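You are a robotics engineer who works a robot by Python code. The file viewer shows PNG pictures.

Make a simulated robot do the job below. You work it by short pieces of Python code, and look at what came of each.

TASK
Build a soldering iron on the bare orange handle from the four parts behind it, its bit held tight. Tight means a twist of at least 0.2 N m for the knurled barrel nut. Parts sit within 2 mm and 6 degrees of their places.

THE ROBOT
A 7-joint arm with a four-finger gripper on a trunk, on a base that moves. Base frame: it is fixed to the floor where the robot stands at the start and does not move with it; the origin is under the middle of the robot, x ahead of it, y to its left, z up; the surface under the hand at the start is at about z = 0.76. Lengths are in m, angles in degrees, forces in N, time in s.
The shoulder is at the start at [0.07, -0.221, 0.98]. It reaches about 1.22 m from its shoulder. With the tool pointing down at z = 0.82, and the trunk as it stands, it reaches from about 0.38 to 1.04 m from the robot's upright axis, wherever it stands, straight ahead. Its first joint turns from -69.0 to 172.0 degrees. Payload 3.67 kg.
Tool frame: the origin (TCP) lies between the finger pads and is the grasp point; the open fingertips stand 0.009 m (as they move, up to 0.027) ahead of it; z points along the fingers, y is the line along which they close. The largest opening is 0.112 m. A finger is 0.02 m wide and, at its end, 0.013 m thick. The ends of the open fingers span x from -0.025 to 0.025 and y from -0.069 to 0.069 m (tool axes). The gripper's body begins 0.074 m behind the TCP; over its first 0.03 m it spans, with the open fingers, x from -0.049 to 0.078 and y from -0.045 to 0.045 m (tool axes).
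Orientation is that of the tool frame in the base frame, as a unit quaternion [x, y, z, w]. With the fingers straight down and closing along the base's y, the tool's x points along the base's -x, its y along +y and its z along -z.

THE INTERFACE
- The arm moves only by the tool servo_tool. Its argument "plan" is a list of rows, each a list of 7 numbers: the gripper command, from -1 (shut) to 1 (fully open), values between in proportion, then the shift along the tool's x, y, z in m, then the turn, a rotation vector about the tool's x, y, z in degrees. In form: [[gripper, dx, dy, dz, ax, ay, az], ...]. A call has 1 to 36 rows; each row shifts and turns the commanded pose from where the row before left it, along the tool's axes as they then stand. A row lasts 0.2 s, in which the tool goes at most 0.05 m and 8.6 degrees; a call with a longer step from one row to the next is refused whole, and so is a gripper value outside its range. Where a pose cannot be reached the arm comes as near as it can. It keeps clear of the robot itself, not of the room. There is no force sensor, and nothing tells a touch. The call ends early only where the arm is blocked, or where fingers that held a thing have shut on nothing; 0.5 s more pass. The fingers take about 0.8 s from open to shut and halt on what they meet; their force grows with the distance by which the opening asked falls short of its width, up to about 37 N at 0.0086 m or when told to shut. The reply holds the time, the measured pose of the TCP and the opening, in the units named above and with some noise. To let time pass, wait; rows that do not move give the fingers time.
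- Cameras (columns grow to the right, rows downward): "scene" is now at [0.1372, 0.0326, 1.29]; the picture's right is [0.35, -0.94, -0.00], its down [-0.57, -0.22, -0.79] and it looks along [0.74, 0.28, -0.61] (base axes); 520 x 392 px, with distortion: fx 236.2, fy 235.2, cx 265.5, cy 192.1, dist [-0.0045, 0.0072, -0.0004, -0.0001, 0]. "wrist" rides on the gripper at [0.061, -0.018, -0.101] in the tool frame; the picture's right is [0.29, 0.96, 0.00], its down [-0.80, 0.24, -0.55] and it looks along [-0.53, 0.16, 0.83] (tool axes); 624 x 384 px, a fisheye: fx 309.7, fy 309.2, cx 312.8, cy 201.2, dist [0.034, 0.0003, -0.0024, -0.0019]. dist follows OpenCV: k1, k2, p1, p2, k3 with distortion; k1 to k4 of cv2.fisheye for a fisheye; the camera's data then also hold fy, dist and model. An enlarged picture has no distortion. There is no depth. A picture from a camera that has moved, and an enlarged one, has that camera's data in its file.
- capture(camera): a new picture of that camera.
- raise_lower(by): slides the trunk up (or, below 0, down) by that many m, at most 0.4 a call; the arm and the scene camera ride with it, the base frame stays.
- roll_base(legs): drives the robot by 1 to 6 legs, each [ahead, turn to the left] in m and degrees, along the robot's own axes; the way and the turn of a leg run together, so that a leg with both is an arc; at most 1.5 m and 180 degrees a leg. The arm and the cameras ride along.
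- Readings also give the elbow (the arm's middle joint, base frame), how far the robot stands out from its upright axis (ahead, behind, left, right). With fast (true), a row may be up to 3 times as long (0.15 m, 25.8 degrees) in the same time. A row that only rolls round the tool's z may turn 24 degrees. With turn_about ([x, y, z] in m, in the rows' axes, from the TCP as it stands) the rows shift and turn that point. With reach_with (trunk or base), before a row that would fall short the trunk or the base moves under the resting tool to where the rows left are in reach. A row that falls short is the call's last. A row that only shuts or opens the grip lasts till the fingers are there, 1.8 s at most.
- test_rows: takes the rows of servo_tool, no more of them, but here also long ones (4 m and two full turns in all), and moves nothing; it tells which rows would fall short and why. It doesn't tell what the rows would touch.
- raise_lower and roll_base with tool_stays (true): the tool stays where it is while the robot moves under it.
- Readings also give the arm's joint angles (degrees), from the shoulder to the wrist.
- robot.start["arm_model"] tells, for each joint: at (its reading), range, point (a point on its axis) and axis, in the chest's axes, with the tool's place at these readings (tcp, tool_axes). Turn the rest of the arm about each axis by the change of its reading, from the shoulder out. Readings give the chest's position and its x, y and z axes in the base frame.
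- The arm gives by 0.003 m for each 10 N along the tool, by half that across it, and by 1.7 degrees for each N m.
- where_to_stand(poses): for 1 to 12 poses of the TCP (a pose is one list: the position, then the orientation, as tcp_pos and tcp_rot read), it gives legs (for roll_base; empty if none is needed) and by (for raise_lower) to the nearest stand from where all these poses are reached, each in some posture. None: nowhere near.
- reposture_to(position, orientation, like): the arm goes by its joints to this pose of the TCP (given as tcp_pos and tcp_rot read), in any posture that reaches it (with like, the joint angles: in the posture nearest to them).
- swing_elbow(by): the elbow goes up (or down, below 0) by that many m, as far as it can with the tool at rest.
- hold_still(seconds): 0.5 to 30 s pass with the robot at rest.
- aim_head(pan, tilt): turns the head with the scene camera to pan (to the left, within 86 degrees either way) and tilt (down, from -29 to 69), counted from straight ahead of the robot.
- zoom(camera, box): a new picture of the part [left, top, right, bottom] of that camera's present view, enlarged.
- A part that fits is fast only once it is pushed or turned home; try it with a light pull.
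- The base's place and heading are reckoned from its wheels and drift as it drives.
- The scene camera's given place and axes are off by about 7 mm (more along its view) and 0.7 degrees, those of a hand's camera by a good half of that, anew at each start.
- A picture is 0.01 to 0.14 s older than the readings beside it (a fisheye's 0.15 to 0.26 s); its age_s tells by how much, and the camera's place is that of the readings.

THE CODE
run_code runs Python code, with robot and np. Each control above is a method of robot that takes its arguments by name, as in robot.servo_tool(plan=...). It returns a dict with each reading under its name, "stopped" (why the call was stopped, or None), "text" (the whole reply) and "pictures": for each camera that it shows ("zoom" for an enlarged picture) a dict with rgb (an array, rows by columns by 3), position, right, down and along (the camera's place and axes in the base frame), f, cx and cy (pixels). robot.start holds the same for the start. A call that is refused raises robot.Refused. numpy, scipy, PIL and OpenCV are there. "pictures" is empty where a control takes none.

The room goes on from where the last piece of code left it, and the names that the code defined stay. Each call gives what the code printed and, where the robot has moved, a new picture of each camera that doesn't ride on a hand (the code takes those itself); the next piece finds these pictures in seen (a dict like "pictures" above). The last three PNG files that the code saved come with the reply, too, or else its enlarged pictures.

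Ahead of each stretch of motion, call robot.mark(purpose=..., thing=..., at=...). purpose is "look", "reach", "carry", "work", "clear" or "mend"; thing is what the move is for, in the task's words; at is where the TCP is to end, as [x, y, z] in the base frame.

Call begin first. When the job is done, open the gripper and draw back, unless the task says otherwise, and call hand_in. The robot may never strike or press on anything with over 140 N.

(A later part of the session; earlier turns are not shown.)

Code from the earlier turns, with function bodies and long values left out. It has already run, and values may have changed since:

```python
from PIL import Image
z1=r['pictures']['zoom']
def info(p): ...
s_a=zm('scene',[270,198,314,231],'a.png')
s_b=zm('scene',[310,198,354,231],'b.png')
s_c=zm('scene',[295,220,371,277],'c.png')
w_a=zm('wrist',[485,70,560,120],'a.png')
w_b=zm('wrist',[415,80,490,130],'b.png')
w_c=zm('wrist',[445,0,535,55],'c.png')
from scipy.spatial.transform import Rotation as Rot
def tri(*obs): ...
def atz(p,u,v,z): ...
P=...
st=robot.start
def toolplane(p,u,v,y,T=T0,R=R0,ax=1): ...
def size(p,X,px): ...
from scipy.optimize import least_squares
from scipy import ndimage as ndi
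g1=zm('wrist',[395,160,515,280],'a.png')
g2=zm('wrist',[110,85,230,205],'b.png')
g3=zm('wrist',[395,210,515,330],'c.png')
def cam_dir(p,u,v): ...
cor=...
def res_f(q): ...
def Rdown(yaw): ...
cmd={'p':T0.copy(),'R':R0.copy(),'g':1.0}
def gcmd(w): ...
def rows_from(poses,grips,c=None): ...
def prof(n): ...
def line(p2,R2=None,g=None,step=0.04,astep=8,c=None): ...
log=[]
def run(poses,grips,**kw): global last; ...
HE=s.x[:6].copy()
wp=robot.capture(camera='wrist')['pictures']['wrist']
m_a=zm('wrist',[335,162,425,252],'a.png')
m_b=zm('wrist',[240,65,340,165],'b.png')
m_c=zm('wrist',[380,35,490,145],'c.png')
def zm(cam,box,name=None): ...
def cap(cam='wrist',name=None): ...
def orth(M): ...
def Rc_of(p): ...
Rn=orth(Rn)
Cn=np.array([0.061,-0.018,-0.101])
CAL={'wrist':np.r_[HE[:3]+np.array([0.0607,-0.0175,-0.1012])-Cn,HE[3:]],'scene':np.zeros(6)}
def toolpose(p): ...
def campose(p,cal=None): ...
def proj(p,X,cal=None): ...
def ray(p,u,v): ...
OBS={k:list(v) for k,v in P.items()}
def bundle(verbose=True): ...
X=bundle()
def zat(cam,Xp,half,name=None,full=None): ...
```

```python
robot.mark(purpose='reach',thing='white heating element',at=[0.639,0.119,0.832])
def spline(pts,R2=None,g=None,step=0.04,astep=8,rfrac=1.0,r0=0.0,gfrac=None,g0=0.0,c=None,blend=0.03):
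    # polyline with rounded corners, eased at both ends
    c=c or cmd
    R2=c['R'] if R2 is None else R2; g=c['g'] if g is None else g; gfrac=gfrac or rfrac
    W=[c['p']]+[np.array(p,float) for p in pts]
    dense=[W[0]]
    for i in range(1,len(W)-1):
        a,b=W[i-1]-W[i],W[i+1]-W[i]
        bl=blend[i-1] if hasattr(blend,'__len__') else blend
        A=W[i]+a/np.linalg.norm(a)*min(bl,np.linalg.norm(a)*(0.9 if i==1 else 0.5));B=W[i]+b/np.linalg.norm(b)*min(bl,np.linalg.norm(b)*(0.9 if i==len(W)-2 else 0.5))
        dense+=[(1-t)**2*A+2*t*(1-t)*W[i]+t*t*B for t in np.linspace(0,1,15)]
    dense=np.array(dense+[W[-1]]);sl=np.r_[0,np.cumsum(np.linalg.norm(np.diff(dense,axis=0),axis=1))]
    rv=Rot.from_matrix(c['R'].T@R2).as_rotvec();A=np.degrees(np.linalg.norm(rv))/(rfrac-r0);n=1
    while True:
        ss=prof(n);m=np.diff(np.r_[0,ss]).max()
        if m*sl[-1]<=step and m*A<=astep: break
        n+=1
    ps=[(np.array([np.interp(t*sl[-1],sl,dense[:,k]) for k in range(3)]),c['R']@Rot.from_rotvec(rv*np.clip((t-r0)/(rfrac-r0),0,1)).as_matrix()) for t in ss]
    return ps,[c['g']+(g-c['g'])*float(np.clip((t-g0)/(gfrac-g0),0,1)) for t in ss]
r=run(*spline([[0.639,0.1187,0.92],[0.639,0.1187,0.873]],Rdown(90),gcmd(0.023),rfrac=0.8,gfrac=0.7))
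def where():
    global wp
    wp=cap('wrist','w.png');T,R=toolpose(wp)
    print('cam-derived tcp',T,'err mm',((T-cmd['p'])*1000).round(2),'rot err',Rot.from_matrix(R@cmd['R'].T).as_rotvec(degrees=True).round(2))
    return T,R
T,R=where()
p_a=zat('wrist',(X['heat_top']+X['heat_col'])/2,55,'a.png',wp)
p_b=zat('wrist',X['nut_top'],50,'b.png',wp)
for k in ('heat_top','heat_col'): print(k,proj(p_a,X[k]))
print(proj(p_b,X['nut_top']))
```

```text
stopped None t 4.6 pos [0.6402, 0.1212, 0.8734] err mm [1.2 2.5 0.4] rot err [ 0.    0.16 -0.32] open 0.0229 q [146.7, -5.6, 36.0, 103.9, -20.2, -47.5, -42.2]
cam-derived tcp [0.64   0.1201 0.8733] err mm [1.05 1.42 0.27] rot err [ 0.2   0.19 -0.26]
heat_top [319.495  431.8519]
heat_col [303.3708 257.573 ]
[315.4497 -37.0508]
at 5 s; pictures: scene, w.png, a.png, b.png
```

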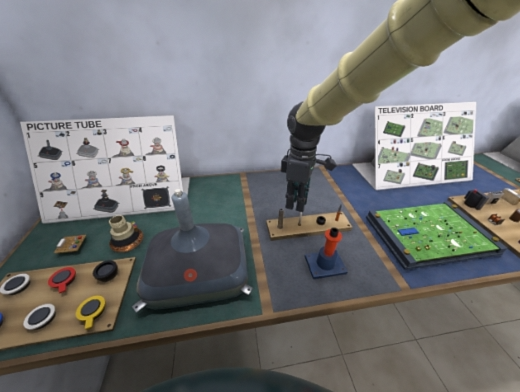

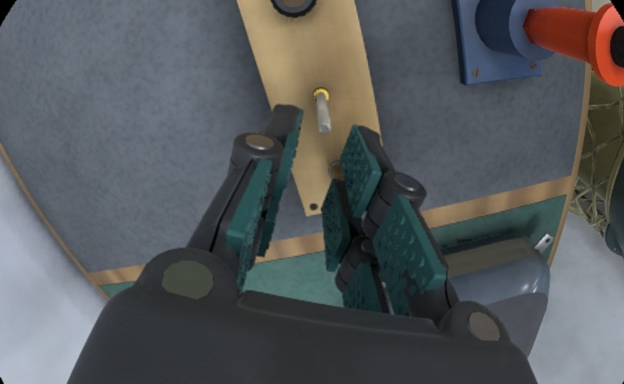

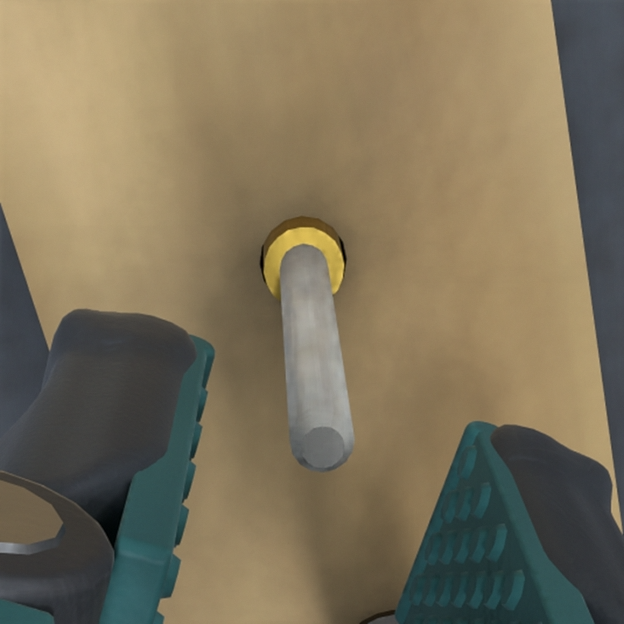

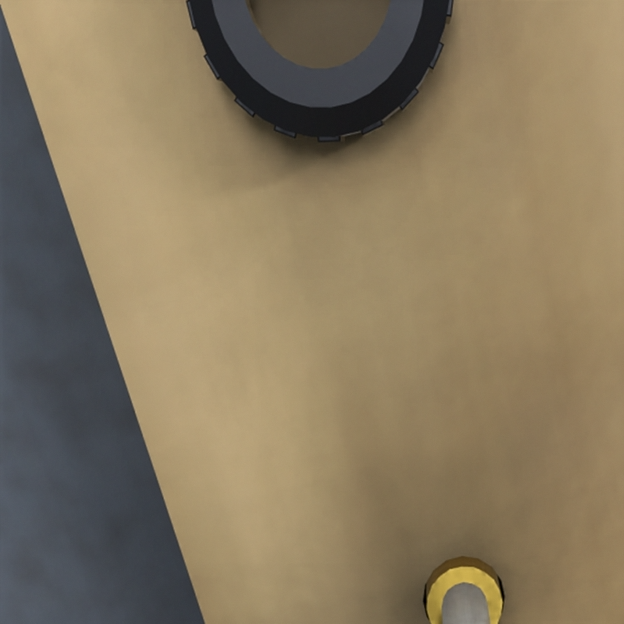

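```python
p_c=zat('wrist',X['screw_l_far'],40,'a.png',wp)
p_d=zat('wrist',(X['hs_fl']+X['hs_fr'])/2,45,'b.png',wp)
print(proj(p_c,X['screw_l_far']),proj(p_d,X['hs_fl']),proj(p_d,X['hs_fr']))
sp=cap('scene')
s_d=zat('scene',T+[0,0,-0.02],25,'c.png',sp)
print(info(p_a),info(wp))
```

```text
[308.3716 308.7353] [267.8884 499.915 ] [ 314.875  -128.5972]
{'position': array([0.6581, 0.0587, 0.974 ]), 'right': array([-0.9588, -0.2839,  0.0026]), 'down': array([-0.2345,  0.7973,  0.5562]), 'along': array([-0.16  ,  0.5328, -0.831 ]), 'f': 1567.5, 'cx': 260.0, 'cy': 818.5, 'age_s': 0.187, 'cam': 'wrist'} {'position': array([0.6581, 0.0587, 0.974 ]), 'right': array([-0.9588, -0.2839,  0.0026]), 'down': array([-0.2345,  0.7973,  0.5562]), 'along': array([-0.16  ,  0.5328, -0.831 ]), 'f': 309.7, 'cx': 312.8, 'cy': 201.2, 'fy': 309.2, 'dist': array([ 0.034 ,  0.0003, -0.0024, -0.0019]), 'model': 'fisheye', 'age_s': 0.187, 'cam': 'wrist'}
at 5 s; pictures: a.png, b.png, c.png
```

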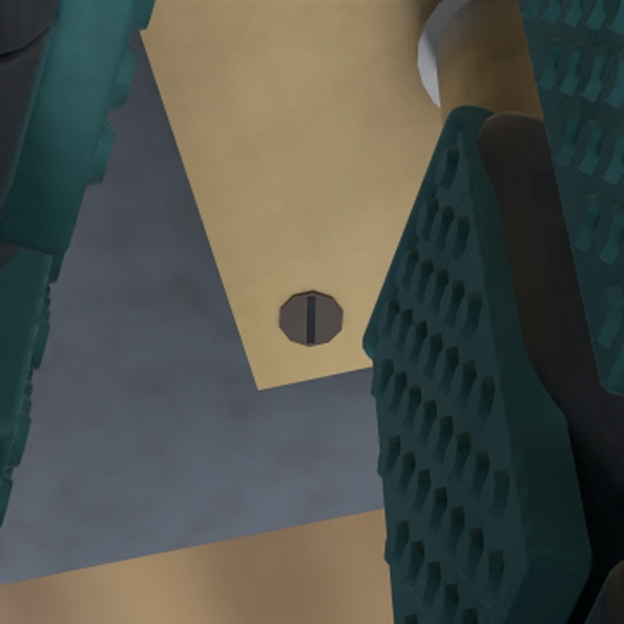

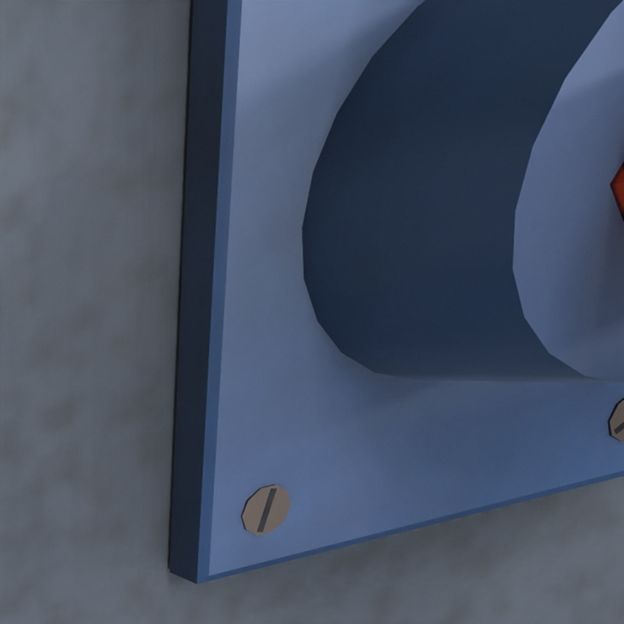

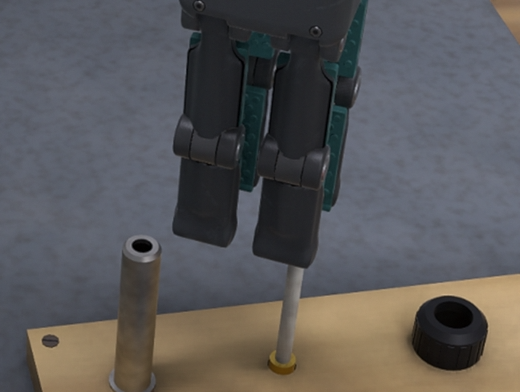

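```python
OBS['screw_l_far'].append((p_c,311,319))
OBS['hs_fl'].append((p_d,267,509.5))
OBS['heat_top'].append((p_a,321.5,448))
OBS['heat_col'].append((p_a,303.5,267))
p_e=zat('wrist',X['hs_nl'],40,'a.png',wp)
X=bundle()
print(proj(p_e,X['hs_nl']))
print('heater in tool',R.T@(X['heat_top']-T),R.T@(X['heat_col']-T))
def toolplane(p,u,v,y,ax=1):
    T,R=toolpose(p);o,d=ray(p,u,v);o=R.T@(o-T);d=R.T@d
    return o+d*(y-o[ax])/d[ax]
print(toolplane(p_a,470,422,0.0265,2),toolplane(p_a,214,343,0.0265,2),toolplane(p_c,452,108,0.0265,2),toolplane(p_c,362,348,0.0265,2))
```

```text
cal {'wrist': array([ 0.0028, -0.0016, -0.0046, -0.0014, -0.0016, -0.0011]), 'scene': array([-0.0144, -0.0103, -0.0032, -0.0089, -0.008 ,  0.0053])} sd [0.0007 0.0001 0.0012 0.0006 0.001  0.0016 0.0026 0.0026 0.0025 0.0035
 0.0049 0.003 ]
sleeve_top [0.6076 0.1558 0.8428] [0.0003 0.0008 0.0016] [(0.5, 1.1), (0.1, 0.2), (-0.0, 0.6)]
sleeve_bot [0.6074 0.1562 0.7727] [0.0005 0.0009 0.0018] [(-0.9, -1.4), (-0.9, 0.0), (0.7, -0.8)]
heat_top [0.6386 0.1048 0.8375] [0.0003 0.0007 0.0016] [(-1.4, 0.3), (-0.1, 2.8), (0.3, 0.9), (0.5, -0.9)]
heat_col [0.6386 0.1048 0.7743] [0.0003 0.0007 0.0018] [(-1.6, -0.8), (0.2, 1.8), (-0.6, -1.1), (0.9, -0.0)]
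nut_top [0.6729 0.0459 0.7888] [0.0004 0.0008 0.0018] [(0.5, 0.8), (0.3, 1.7), (0.6, -0.1)]
bit_tip [0.7004 0.001  0.8376] [0.0002 0.0007 0.0017] [(0.1, -0.3), (-1.6, -0.6), (0.3, 0.9)]
bit_sh [0.7004 0.0012 0.808 ] [0.0004 0.0008 0.0019] [(-0.3, -1.2), (-3.3, -3.3), (0.2, 1.3)]
handle_top [0.5336 0.0058 0.8895] [0.0003 0.0007 0.0015] [(0.5, 0.2), (-2.9, -0.3), (0.4, 2.2)]
screw_r_far [ 0.7375 -0.0083  0.7718] [0.0004 0.0008 0.002 ] [(0.0, 0.0), (-0.0, 0.7), (0.4, -0.2)]
screw_r_near [ 0.691  -0.0361  0.7718] [0.0002 0.0006 0.0018] [(0.3, 0.2), (-0.1, -0.4), (-0.2, 0.5)]
hs_fl [0.5374 0.0509 0.7683] [0.0003 0.0004 0.0014] [(-0.4, -0.1), (1.0, -0.3), (0.1, 0.0), (-0.3, -0.6)]
hs_nl [0.4926 0.024  0.7679] [0.0004 0.0005 0.0016] [(-0.4, -0.4), (-0.4, -0.4)]
hs_nr [ 0.5296 -0.0378  0.7677] [0.0003 0.0004 0.0016] [(0.1, -0.1), (0.1, -0.7), (-0.4, 0.2)]
screw_l_near [0.5704 0.1657 0.7721] [0.0005 0.0009 0.0017] [(0.4, -0.1), (-0.3, -0.2), (0.1, 0.1)]
screw_l_far [0.617  0.1942 0.7716] [0.0004 0.0009 0.0018] [(1.6, 0.6), (-0.1, 0.2), (-0.4, 0.3), (0.1, -0.5)]
hs_fr [ 0.5747 -0.0113  0.7688] [0.0004 0.0008 0.0026] [(0.4, -0.3), (-0.4, -0.1)]
[251.2032 364.722 ]
heater in tool [0.0154 0.0012 0.0357] [0.0157 0.0011 0.099 ]
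[0.0244 0.0114 0.0265] [ 0.0246 -0.0117  0.0265] [-0.005   0.0115  0.0265] [-0.025   0.0117  0.0265]
at 5 s; pictures: a.png
```

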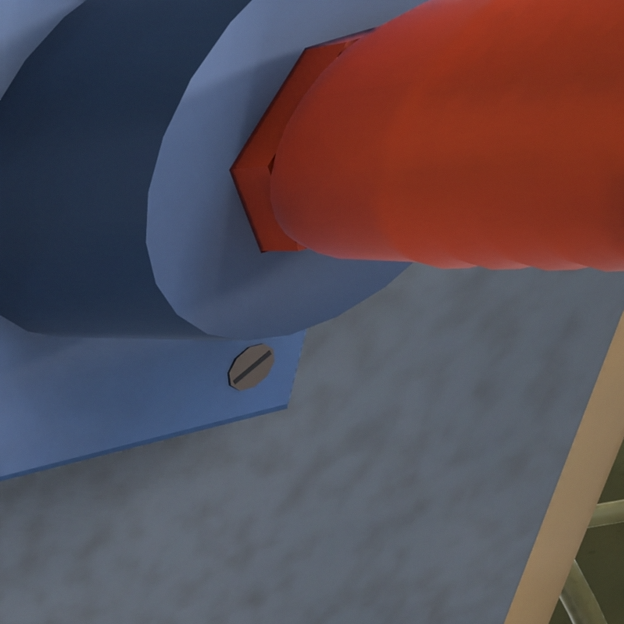

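```python
OBS['hs_nl'].append((p_e,252,367))
X=bundle(False)
err=T-cmd['p']
tgt=np.array([X['heat_top'][0],X['heat_top'][1]+0.015,0.833])
r=run(*line(tgt-err*[1,0.7,1],step=0.02))
T,R=where()
print('heater in tool',R.T@(X['heat_top']-T),R.T@(X['heat_col']-T))
```

```text
cal {'wrist': array([ 0.0029, -0.0017, -0.0047, -0.0014, -0.0016, -0.0011]), 'scene': array([-0.015 , -0.0099, -0.0036, -0.0093, -0.0092,  0.0047])} sd [0.0007 0.0001 0.0012 0.0006 0.001  0.0016 0.0024 0.0026 0.0025 0.0035
 0.0046 0.0029]
stopped None t 5.9 pos [0.6379, 0.1202, 0.8321] err mm [ 0.3  1.4 -0.6] rot err [ 0.16  0.16 -0.32] open 0.0229 q [144.3, -7.1, 34.7, 105.1, -21.1, -43.4, -41.4]
cam-derived tcp [0.6363 0.12   0.8331] err mm [-1.33  1.25  0.38] rot err [ 0.23  0.23 -0.34]
heater in tool [ 0.0152 -0.0024 -0.0046] [ 0.0155 -0.0027  0.0586]
at 6 s; pictures: scene, w.png
```

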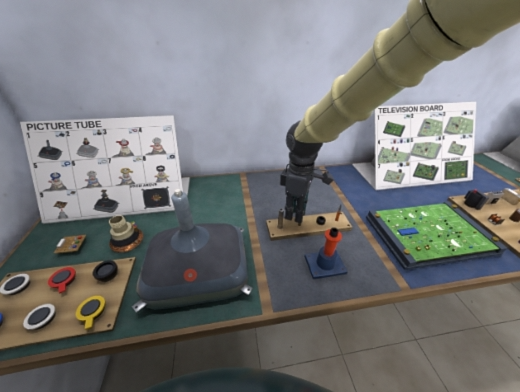

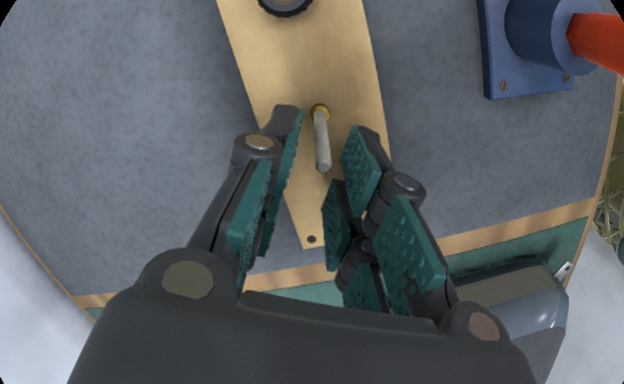

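```python
from PIL import ImageDraw
def circ(c,rad,n=48,axis=None):
    a=np.linspace(0,2*np.pi,n,endpoint=False)
    ax=np.array([0,0,1.]) if axis is None else np.array(axis)/np.linalg.norm(axis)
    e1=np.cross([0,1,0],ax);e1/=np.linalg.norm(e1);e2=np.cross(ax,e1)
    return np.array(c)+rad*(np.outer(np.cos(a),e1)+np.outer(np.sin(a),e2))
def overlay(p,sets,name,gain=1.0,scale=1):
    im=Image.fromarray((255*(p['rgb']/255.)**(1/gain)).astype(np.uint8))
    if scale!=1: im=im.resize((im.width*scale,im.height*scale),Image.BICUBIC)
    d=ImageDraw.Draw(im);cols=[(0,255,0),(255,0,255),(0,255,255),(255,255,0),(255,0,0),(80,120,255)]
    for i,S in enumerate(sets):
        for u,v in (np.atleast_2d(proj(p,S))+0.5)*scale-0.5: d.rectangle([round(u-.5),round(v-.5),round(u-.5)+1,round(v-.5)+1],fill=cols[i%6])
    im.save(name)
q_a=zat('wrist',(X['heat_top']+X['heat_col'])/2,55,None,wp)
overlay(q_a,[circ(X['heat_top'],0.002,16),circ(X['heat_col'],0.005,24)],'a.png')
print(r['text'])
```

```text
clock: 5.9
tcp_pos: [0.6379, 0.1202, 0.8321]
tcp_rot: [-0.705, 0.709, 0.002, 0.0]
opening: 0.0229
joint angles: [144.3, -7.1, 34.7, 105.1, -21.1, -43.4, -41.4]
elbow: [0.3917, -0.1354, 1.3808]
joints allow a turn about the tool's z of: [30.0, -160.0]
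trunk travel left (down, up): [-0.428, 0.412]
robot x, y, heading: [-0.0013, -0.0018, 0.1]
stands out: [0.708, 0.28, 0.3, 0.3]
chest position: [0.0004, -0.0005, 0.9809]
chest axes: [[1.0, 0.0, -0.0002], [0.0, 1.0, 0.0002], [0.0002, -0.0002, 1.0]]
head pan, tilt: [20.7, 37.6]
at 6 s; pictures: a.png
```

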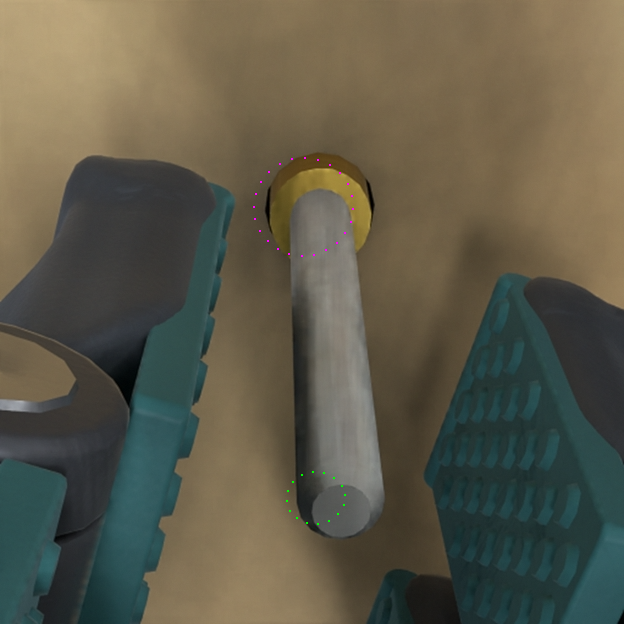

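```python
print(toolplane(q_a,341,511,-0.0046,2),toolplane(q_a,321,217,0.0586,2))
q_b=zat('wrist',X['screw_l_far'],40,'a.png',wp)
q_c=zat('wrist',(X['hs_fl']+X['hs_nl'])/2,50,'b.png',wp)
print(proj(q_b,X['screw_l_far']),proj(q_c,X['hs_fl']),proj(q_c,X['hs_nl']))
```

```text
[ 0.0148 -0.0004 -0.0046] [ 0.0151 -0.0006  0.0586]
[313.633  307.0541] [ 86.8775 400.2752] [408.1005 319.3961]
at 6 s; pictures: a.png, b.png
```

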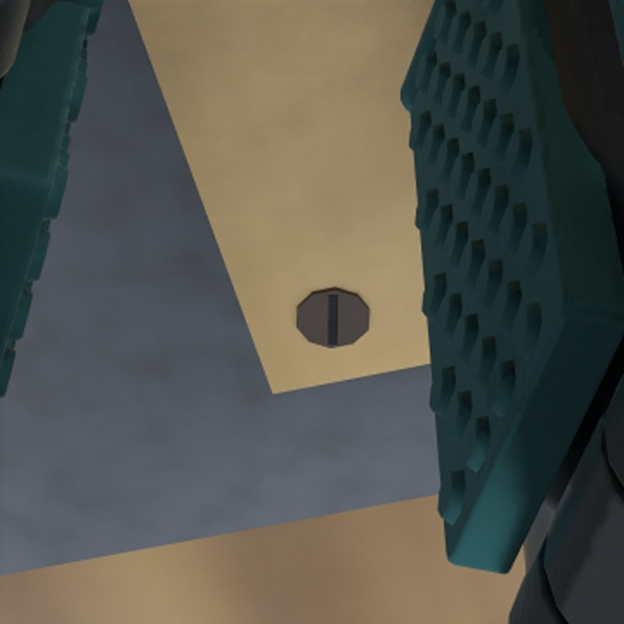

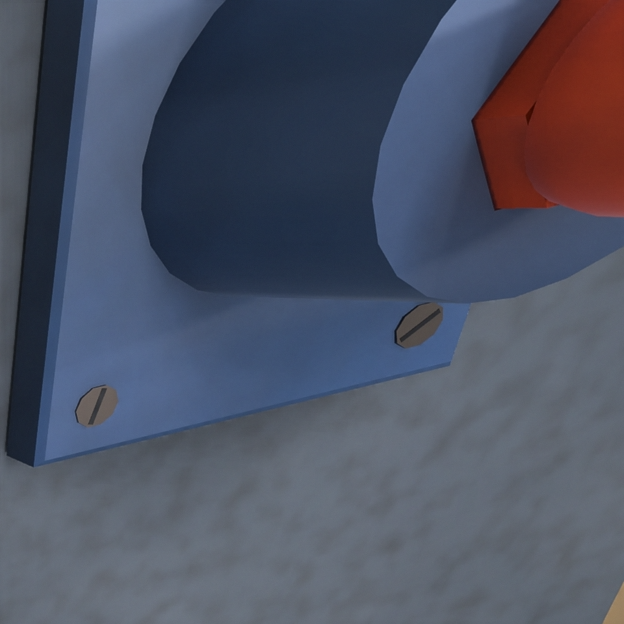

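```python
OBS['screw_l_far'].append((q_b,333,319))
OBS['hs_fl'].append((q_c,97,406));OBS['hs_nl'].append((q_c,419.5,325))
OBS['heat_top'].append((q_a,341,511));OBS['heat_col'].append((q_a,321,217))
VP={}   # per-view true tool pose
RD={}   # per-view tcp readings
def vkey(p): return (p['cam'],)+tuple(np.round(p['position'],4))+tuple(np.round(p['right'],4))
def toolpose0(p):
    R=Rc_of(p)@Rn.T; return p['position']-R@Cn,R
def toolpose(p): return VP.get(vkey(p)) or toolpose0(p)
def campose(p,cal=None):
    cal=cal or CAL;q=cal[p['cam']]
    if p['cam']=='wrist':
        T,R=toolpose(p);return T+R@(Cn+q[:3]),R@Rot.from_rotvec(q[3:]).as_matrix()@Rn
    if vkey(p) in VP: return VP[vkey(p)]
    return p['position']+q[:3],Rot.from_rotvec(q[3:]).as_matrix()@Rc_of(p)
for p,rr in ((w_a,st),(m_a,log[0][1]),(p_a,log[1][1]),(q_a,log[2][1])):
    RD[vkey(p)]=(np.array(rr['tcp_pos']),Rot.from_quat(rr['tcp_rot']).as_matrix())
def prior(p):
    T1,R1=toolpose0(p);T2,R2=RD[vkey(p)]
    return (T1+T2)/2,orth(R1+R2)
def bundle(verbose=True):
    keys=list(OBS);X0=np.array([X[k] if k in X else tri(*OBS[k])[0] for k in keys])
    vs={}
    for k in keys:
        for p,u,v in OBS[k]:
            if p['cam']=='wrist': vs[vkey(p)]=prior(p)
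    vk=list(vs);nv=len(vk)
    Rs0=Rc_of(s_a)
    def poses(q):
        return {k:(vs[k][0]+d[:3],Rot.from_rotvec(d[3:]).as_matrix()@vs[k][1]) for k,d in zip(vk,q[18:18+6*nv].reshape(-1,6))}
    def f(q):
        Xs=q[18+6*nv:].reshape(-1,3);r=[]
        C=Cn+q[:3];Rc=Rot.from_rotvec(q[3:6]).as_matrix()@Rn
        cp={k:(T+R@C,R@Rc) for k,(T,R) in poses(q).items()}
        cp[vkey(s_a)]=(s_a['position']+q[6:9],Rot.from_rotvec(q[9:12]).as_matrix()@Rs0)
        for k,Xk in zip(keys,Xs):
            for p,u,v in OBS[k]:
                if 'vk' not in p: p['vk']=vkey(p)
                c,Rr=cp[p['vk']];d=(Xk-c)@Rr
                r+=list((d[:2]/d[2]-cam_dir(p,u,v))*p['f']/(0.7 if ('screw' in k or 'hs_' in k or k in('sleeve_top','bit_tip')) else 1.5))
        xi,xo,zt,zb,yt,yb=q[12:18]
        for p,u,v,sx,io,tb,sy in cor:
            Xp=np.array([sx*(xo if io=='o' else xi),sy*(yt if tb=='t' else yb),zt if tb=='t' else zb])
            d=Rc.T@(Xp-C); r+=list((d[:2]/d[2]-cam_dir(p,u,v))*p['f']/3)
        for p,u,v,Xp in ((p_a,470,422,[xo,.0115,.0265]),(p_a,214,343,[xo,-.0115,.0265]),(p_c,452,108,[-xi,.0115,.0265]),(p_c,362,348,[-xo,.0115,.0265])):
            d=Rc.T@(Xp-C); r+=list((d[:2]/d[2]-cam_dir(p,u,v))*p['f']/5)
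        r+=list(q[:3]/0.004)+list(q[3:6]/0.007)+[(xi-.0053)/.0005,(xo-.0247)/.0005,(zt-.0087)/.0007,(yt-.0565)/.0007,(yb-.0565)/.002]
        r+=list(q[6:9]/0.008)+list(q[9:12]/0.012)
        r+=list((q[18:18+6*nv].reshape(-1,6)/[.0005,.0005,.0005,.001,.001,.001]).ravel())
        D=dict(zip(keys,Xs))
        for pre in ('screw','hs_'):
            zz=np.array([D[k][2] for k in keys if k.startswith(pre)]);r+=list((zz-zz.mean())/0.0001)
        return np.array(r)
    s=least_squares(f,np.r_[CAL['wrist'],CAL['scene'],.005,.025,.009,-.035,.056,.056,np.zeros(6*nv),X0.ravel()],loss='soft_l1',x_scale=0.001,max_nfev=30)
    sd=np.sqrt(np.diag(np.linalg.inv(s.jac.T@s.jac)))
    CAL['wrist']=s.x[:6];CAL['scene']=s.x[6:12];VP.update(poses(s.x))
    print('cal',CAL,'sd',sd[:12]);print(s.x[18:18+6*nv].reshape(-1,6))
    Xs=dict(zip(keys,s.x[18+6*nv:].reshape(-1,3)))
    if verbose:
        for i,k in enumerate(keys): print(k,Xs[k],[tuple((proj(p,Xs[k])-[u,v]).round(1).tolist()) for p,u,v in OBS[k]])
    return Xs
X=bundle()
T,R=toolpose(q_a);print(T,T-cmd['p'],'heater in tool',R.T@(X['heat_top']-T),R.T@(X['heat_col']-T))
def grip(g,n=1): return run([(cmd['p'],cmd['R'])]*n,[g]*n)
r=grip(-1.0)
def where():
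    global wp,sp
    wp=cap('wrist','w.png');sp=cap('scene')
    RD[vkey(wp)]=(np.array(last['tcp_pos']),Rot.from_quat(last['tcp_rot']).as_matrix())
    T,R=VP[vkey(wp)]=prior(wp)
    print('mean tcp',T,'err mm',((T-cmd['p'])*1000).round(2),'rot err',Rot.from_matrix(R@cmd['R'].T).as_rotvec(degrees=True).round(2))
    return T,R
T,R=where()
q_d=zat('wrist',(X['heat_top']+X['heat_col'])/2,55,'a.png',wp)
```

```text
cal {'wrist': array([ 0.003 , -0.0015, -0.0052, -0.0011,  0.0009,  0.0022]), 'scene': array([-0.0129, -0.0069, -0.0025, -0.0123, -0.0065,  0.0017])} sd [0.0006 0.0003 0.0011 0.0013 0.0016 0.0019 0.0016 0.0019 0.0021 0.0023
 0.0032 0.0024]
[[ 0.0003  0.      0.      0.0003 -0.0001 -0.0003]
 [-0.0006  0.0008  0.0005 -0.0002  0.0002 -0.0005]
 [-0.0003 -0.0003 -0.0002  0.0006 -0.0001  0.0007]
 [ 0.0009 -0.0002 -0.0002 -0.0004  0.     -0.0001]]
sleeve_top [0.6079 0.1557 0.8434] [(0.3, 0.7), (-0.3, 0.0), (0.1, 0.8)]
sleeve_bot [0.6075 0.1558 0.7735] [(-1.0, -1.8), (-1.4, -0.2), (0.7, -0.5)]
heat_top [0.6385 0.1044 0.8383] [(-0.6, 0.1), (0.2, 2.0), (1.3, 0.0), (0.1, -1.1), (-0.2, 0.3)]
heat_col [0.6385 0.1042 0.7752] [(-1.0, -1.0), (-0.1, 1.3), (-0.2, -1.7), (0.9, 0.3), (-0.2, -0.0)]
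nut_top [0.6727 0.0456 0.7896] [(0.4, 0.7), (0.5, 2.0), (0.4, -0.3)]
bit_tip [0.7002 0.0008 0.8383] [(0.0, -0.2), (-0.5, -0.2), (0.2, 0.2)]
bit_sh [0.7001 0.0009 0.8088] [(-0.4, -1.2), (-2.6, -2.9), (0.1, 0.8)]
handle_top [0.5336 0.0064 0.8904] [(0.7, 0.6), (-2.0, 0.1), (0.9, 1.7)]
screw_r_far [ 0.737  -0.0088  0.7727] [(-0.1, -0.1), (0.5, 1.1), (0.2, -0.7)]
screw_r_near [ 0.6905 -0.0364  0.7727] [(0.2, 0.4), (0.4, 0.1), (-0.2, 0.0)]
hs_fl [0.5373 0.0509 0.7693] [(-0.2, 0.2), (0.3, -0.2), (-0.0, -0.5), (-0.4, 0.0), (0.0, -0.1)]
hs_nl [0.4924 0.0243 0.7693] [(-0.5, -0.3), (-0.1, -0.1), (0.0, -0.2), (0.0, 0.1)]
hs_nr [ 0.5293 -0.0376  0.7692] [(0.6, -0.3), (0.4, -0.2), (-0.1, 0.1)]
screw_l_near [0.5706 0.1656 0.7727] [(-0.3, -0.4), (-0.1, 0.2), (-0.3, 0.2)]
screw_l_far [0.6173 0.1932 0.7727] [(0.3, 0.1), (-0.3, -0.2), (0.3, -0.1), (0.1, 0.3), (-0.0, -0.1)]
hs_fr [ 0.5742 -0.0111  0.7693] [(0.3, -0.2), (-0.3, -0.1)]
[0.638  0.1199 0.8325] [ 0.0004  0.0011 -0.0003] heater in tool [ 0.0155 -0.0006 -0.0059] [ 0.0159 -0.0007  0.0572]
stopped None t 6.5 pos [0.6376, 0.12, 0.8327] err mm [ 0.   1.2 -0. ] rot err [0.16 0.32 0.16] open 0.0063 q [144.3, -7.0, 34.8, 105.0, -21.2, -43.5, -41.8]
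mean tcp [0.638  0.1198 0.8335] err mm [0.42 1.01 0.73] rot err [0.17 0.24 0.18]
at 6 s; pictures: scene, w.png, a.png
```

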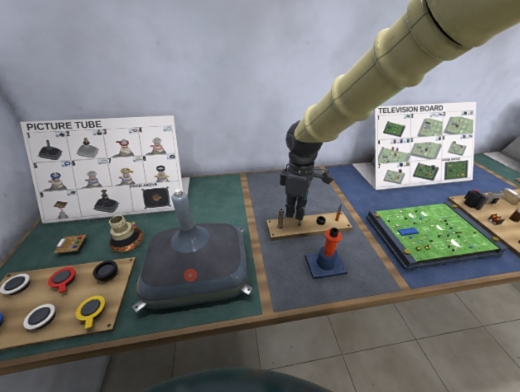

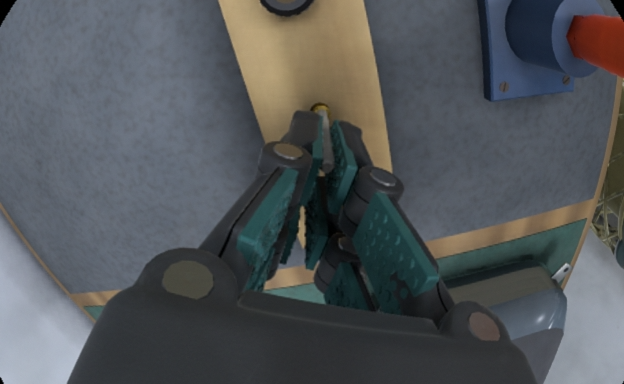

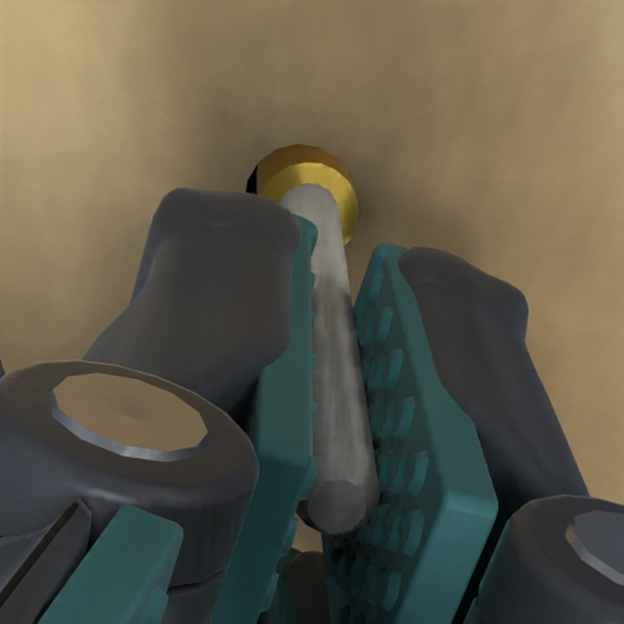

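```python
robot.mark(purpose='carry',thing='white heating element',at=[0.534,0.022,0.95])
r=run(*line(cmd['p']+[0,0,0.075],step=0.022))
T,R=where()
a1=zat('scene',T+R@[0.0155,0,0.05],18,'a.png',sp)
a2=zat('wrist',T+R@[0.0155,0,0.04],50,'b.png',wp)
```

```text
stopped None t 7.8 pos [0.6381, 0.1209, 0.9089] err mm [0.5 2.1 1.2] rot err [0.16 0.32 0.16] open 0.0063 q [148.7, -4.2, 37.1, 103.1, -19.7, -50.8, -42.9]
mean tcp [0.6378 0.1204 0.9088] err mm [0.24 1.69 1.03] rot err [0.16 0.25 0.18]
at 8 s; pictures: scene, w.png, a.png, b.png
```

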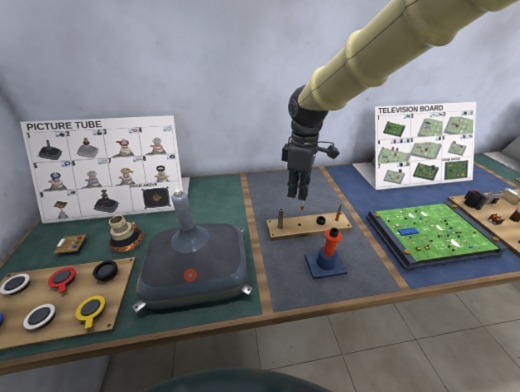

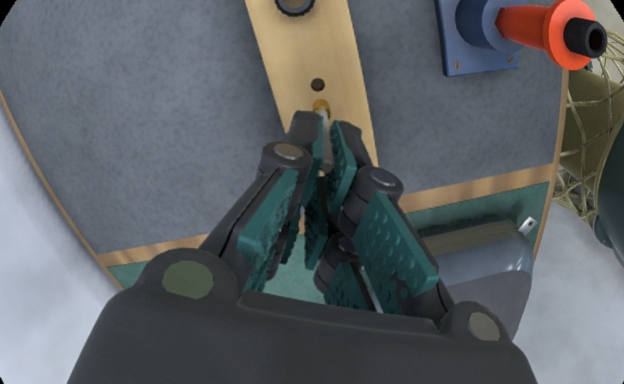

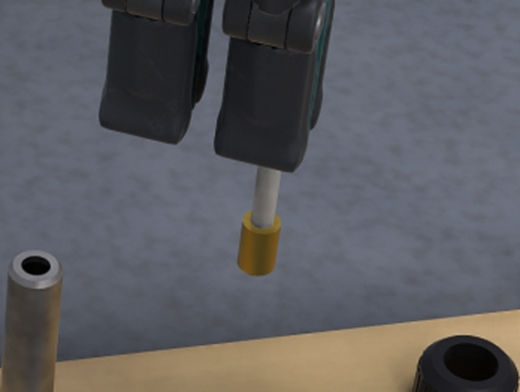

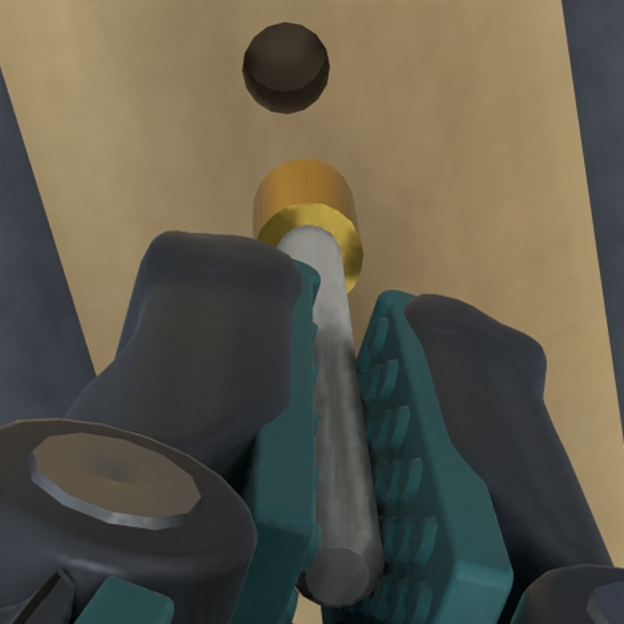

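```python
def screw_center(p,Xs,rad=0.0035):
    # iterate: sample edges radially around the predicted ellipse, fit shift
    im=ndi.gaussian_filter(p['rgb'].astype(float),(0.8,0.8,0))
    c0=proj(p,Xs);E=proj(p,circ(Xs,rad,60))-c0
    def samp(P2): return np.stack([ndi.map_coordinates(im[...,k],[P2[...,1],P2[...,0]],order=1,mode='nearest') for k in range(3)],-1)
    best=None
    for du in range(-30,31,2):
        for dv in range(-30,31,2):
            c=c0+[du,dv];sc=np.linalg.norm(np.median(samp(c+E*0.85)-samp(c+E*1.2),0))-np.linalg.norm(samp(c+E*1.2).std(0))-0.5*np.linalg.norm(samp(c+E*0.85).std(0))
            if best is None or sc>best[0]: best=(sc,c)
    c=best[1]
    for it in range(3):
        ts=np.linspace(0.75,1.3,56);S=samp(c+E[:,None,:]*ts[None,:,None]);G=np.linalg.norm(np.gradient(S,axis=1),axis=-1)
        t=ts[G.argmax(1)];M=np.linalg.lstsq(np.c_[np.cos(np.linspace(0,2*np.pi,60,endpoint=False)),np.sin(np.linspace(0,2*np.pi,60,endpoint=False))],E,rcond=None)[0]
        a=np.linspace(0,2*np.pi,60,endpoint=False)
        q=least_squares(lambda q:q[0]*np.cos(a)+q[1]*np.sin(a)+q[2]-t,[0,0,1],loss='soft_l1',f_scale=0.02).x
        c=c+q[:2]@M
    # silhouette centre lies ~0.25 mm under the top face
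    return c+(c0-proj(p,np.array(Xs)-[0,0,0.00025])),q[2]
for k in ('screw_l_far','hs_fl','hs_nl','hs_nr'):
    for p,u,v in OBS[k]:
        c,sc=screw_center(p,X[k]);print(k,(c-[u,v]).round(1),round(sc,2))
b1=zat('wrist',X['handle_top']-[0,0,0.01],40,'a.png',wp)
b2=zat('wrist',(X['hs_fl']+X['hs_nl'])/2,50,'b.png',wp)
print(screw_center(b2,X['hs_fl']),screw_center(b2,X['hs_nl']),proj(b1,X['handle_top']))
print(toolplane(a2,337,575,-0.0059,2),toolplane(a2,309,257,0.0572,2))
ax=R[:,2]
overlay(a2,[circ(T+R@[0.0153,0,-0.0059],0.002,16,ax),circ(T+R@[0.0155,0,0.0572],0.005,32,ax),circ(T+R@[0.0155,0,0.0732],0.005,32,ax)],'c.png',1.2,2)
```

```text
screw_l_far [0.7 0.2] 1.0
screw_l_far [-0.1  0.3] 1.02
screw_l_far [ 0.1 -0.4] 0.93
screw_l_far [-0.5  0.5] 1.02
screw_l_far [-0.5  0.2] 1.02
hs_fl [-0.6  0.8] 1.01
hs_fl [ 0.5 -1.7] 1.06
hs_fl [-0.2 -0.8] 1.01
hs_fl [-0.9  0.1] 1.01
hs_fl [-0.5 -0.1] 1.02
hs_nl [-0.4 -0.2] 1.01
hs_nl [-0.4 -0.6] 1.02
hs_nl [-0.6 -0.1] 1.02
hs_nl [-0.3  0. ] 1.03
hs_nr [ 0.7 -0.4] 1.02
hs_nr [-0.3 -0.8] 1.02
hs_nr [-0.4 -0.9] 1.0
(array([132.7519, 401.9353]), np.float64(0.9867607967789284)) (array([416.6604, 329.0198]), np.float64(1.0210990524811423)) [328.7624 503.5275]
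[ 0.0159  0.0005 -0.0059] [0.0161 0.0003 0.0572]
at 8 s; pictures: a.png, b.png, c.png
```

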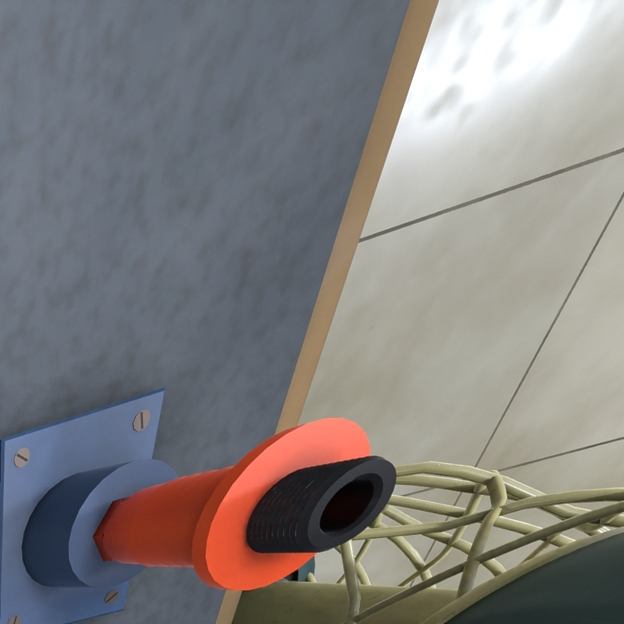

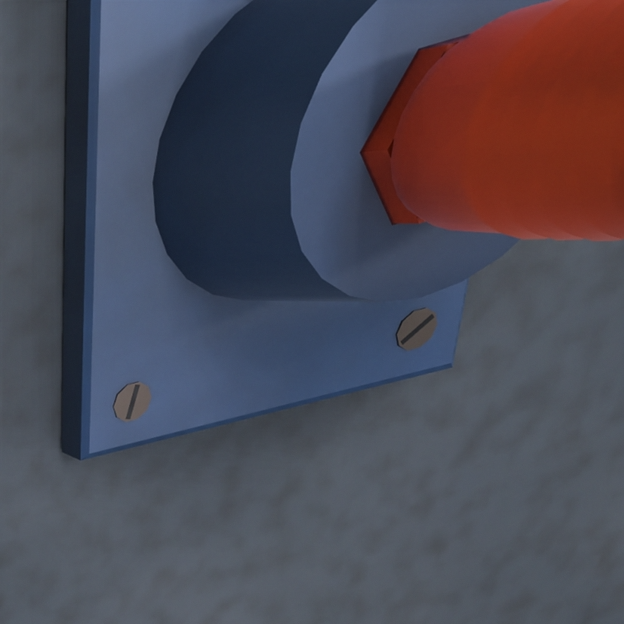

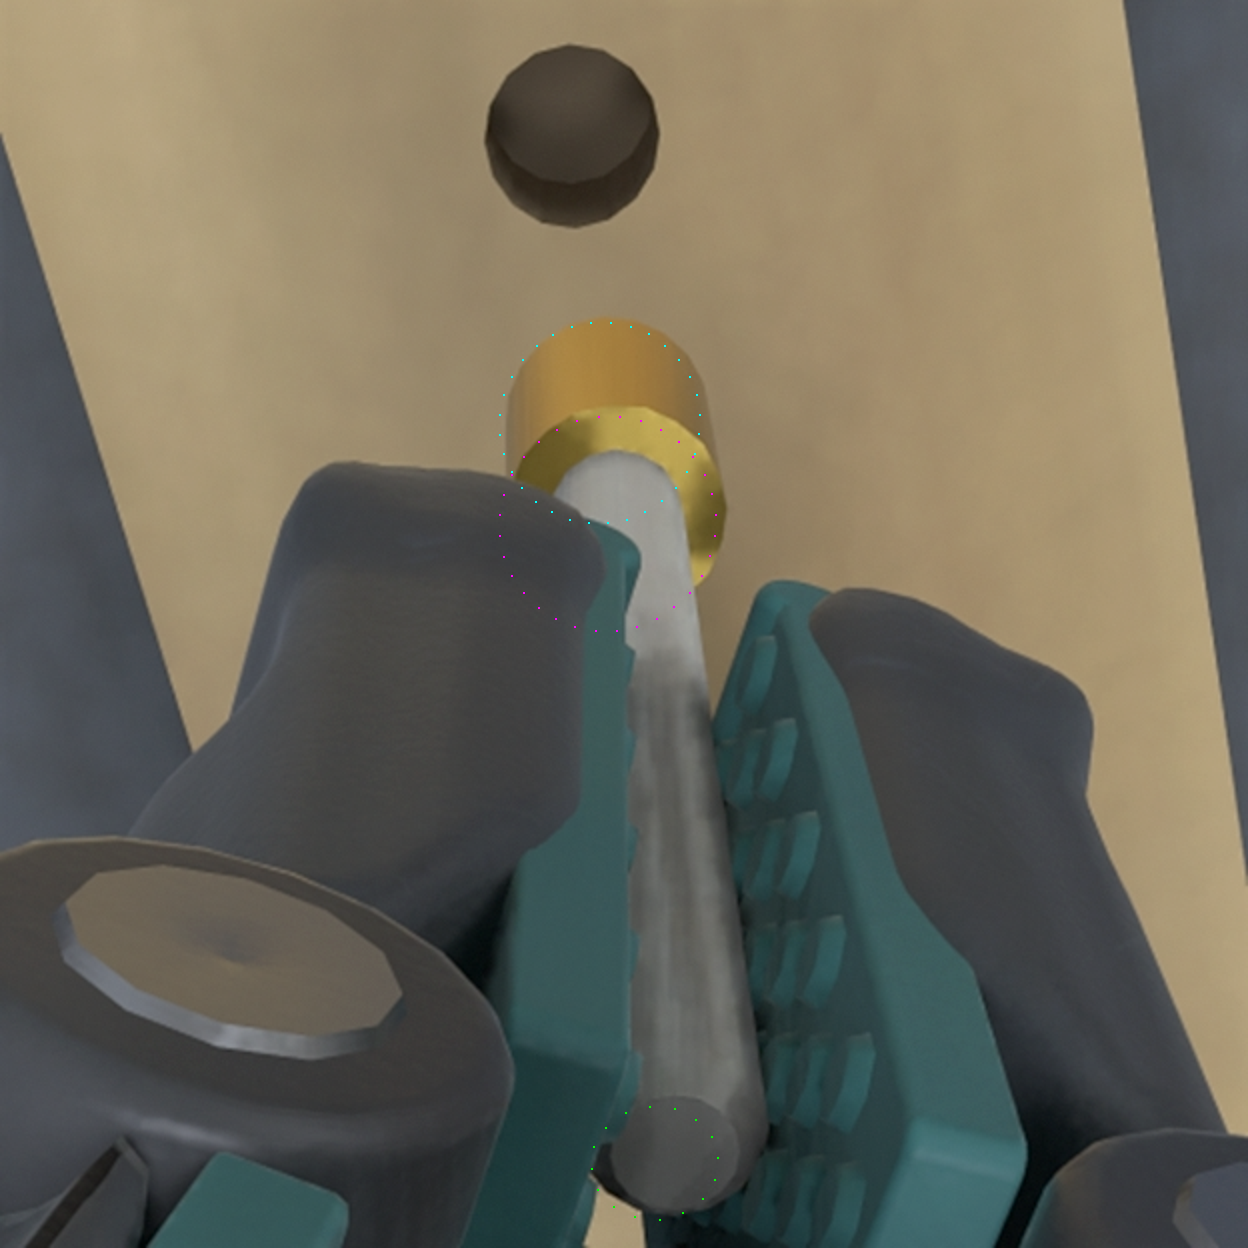

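```python
for k in ('hs_fl','hs_nl'): OBS[k].append((b2,*screw_center(b2,X[k])[0]))
for k in ('hs_fr','hs_nr'): OBS[k].append((b1,*screw_center(b1,X[k])[0]))
OBS['handle_top'].append((b1,351,504))
for k in OBS:
    if k.startswith(('screw','hs_')):
        new=[]
        for p,u,v in OBS[k]:
            c,sc=screw_center(p,X[k]); new.append((p,*c) if np.abs(c-[u,v]).max()<1.3 and abs(sc-1.01)<0.04 else (p,u,v))
        OBS[k]=new
X=bundle()
T,R=toolpose(wp);err=T-cmd['p'];print(err,Rot.from_matrix(R@cmd['R'].T).as_rotvec(degrees=True))
H=X['handle_top'].copy()
hold=np.array([0.0161,0.0003,0.0722])
tgt=H+[0,0,0.006]-Rdown(90)@hold
print(tgt)
r=run(*spline([cmd['p']+[0,0,0.08],tgt+[0,0,0.022],tgt-[0,0.0005,0]],step=0.035,blend=[0.06,0.02]))
T,R=where()
a1=zat('scene',H+[0,0,0.01],14,'a.png',sp)
a2=zat('wrist',H,40,'b.png',wp)
```

```text
cal {'wrist': array([ 0.0032, -0.0016, -0.0055, -0.0014,  0.0002,  0.0016]), 'scene': array([-0.014 , -0.0078, -0.0022, -0.0111, -0.0077,  0.0021])} sd [0.0006 0.0002 0.0011 0.0012 0.0015 0.0019 0.0016 0.0018 0.0019 0.0023
 0.003  0.0023]
[[ 0.0002  0.      0.      0.0005  0.0001 -0.0003]
 [-0.0008  0.0008  0.0007 -0.0004  0.0004 -0.0007]
 [-0.0007 -0.0002 -0.      0.0007  0.      0.0006]
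 [ 0.0006 -0.0001  0.0001 -0.0002 -0.0001  0.0001]
 [ 0.0004 -0.0002 -0.004   0.0002 -0.0003  0.0002]]
sleeve_top [0.6076 0.1556 0.8441] [(0.4, 0.8), (-0.1, -0.0), (-0.0, 0.8)]
sleeve_bot [0.6072 0.1558 0.7742] [(-0.9, -1.6), (-1.3, -0.3), (0.6, -0.4)]
heat_top [0.6383 0.1043 0.839 ] [(-0.6, 0.2), (0.2, 2.0), (1.2, 0.1), (0.1, -1.1), (-0.2, 0.2)]
heat_col [0.6382 0.1042 0.7759] [(-1.1, -0.9), (0.1, 1.2), (-0.2, -1.4), (0.8, 0.3), (-0.2, -0.2)]
nut_top [0.6724 0.0455 0.7903] [(0.4, 0.7), (0.5, 1.7), (0.3, -0.3)]
bit_tip [0.6999 0.0007 0.8391] [(-0.1, -0.3), (-0.6, -0.4), (0.1, 0.2)]
bit_sh [0.6998 0.0008 0.8096] [(-0.4, -1.3), (-2.6, -3.2), (0.1, 0.8)]
handle_top [0.5333 0.0061 0.8911] [(0.5, -0.0), (-1.8, -0.3), (1.0, 1.5), (-0.3, -0.3)]
screw_r_far [ 0.7368 -0.0089  0.7735] [(-0.1, -0.1), (0.2, 0.4), (0.1, -0.5)]
screw_r_near [ 0.6904 -0.0365  0.7735] [(0.3, 0.6), (0.4, 0.4), (-0.0, 0.0)]
hs_fl [0.537  0.0509 0.7696] [(0.0, -0.2), (0.3, -0.7), (-0.0, 0.2), (-0.2, 0.1), (0.1, -0.1), (-0.1, -0.4)]
hs_nl [0.4921 0.0243 0.7696] [(-0.3, -0.1), (0.2, -0.0), (-0.0, -0.3), (-0.0, 0.0), (0.1, 0.0)]
hs_nr [ 0.5291 -0.0379  0.7696] [(0.2, 0.1), (0.0, -0.0), (0.0, -0.1), (-0.4, 0.2)]
screw_l_near [0.5704 0.1655 0.7735] [(0.1, -0.1), (-0.1, -0.1), (-0.2, 0.0)]
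screw_l_far [0.617  0.1931 0.7735] [(-0.1, -0.1), (-0.3, -0.2), (0.3, -0.0), (0.1, 0.3), (-0.0, -0.0)]
hs_fr [ 0.5739 -0.0112  0.7696] [(0.5, 0.1), (-0.4, -0.4), (0.2, 0.3)]
[ 0.0007  0.0015 -0.003 ] [0.1653 0.2369 0.1963]
[0.5336 0.0222 0.9693]
stopped None t 9.8 pos [0.5339, 0.0238, 0.9693] err mm [0.3 2.1 0. ] rot err [0.   0.32 0.16] open 0.0063 q [162.2, 6.5, 36.8, 119.8, -20.0, -51.2, -43.0]
mean tcp [0.5334 0.0239 0.9698] err mm [-0.15  2.16  0.55] rot err [0.05 0.26 0.2 ]
at 10 s; pictures: scene, w.png, a.png, b.png
```

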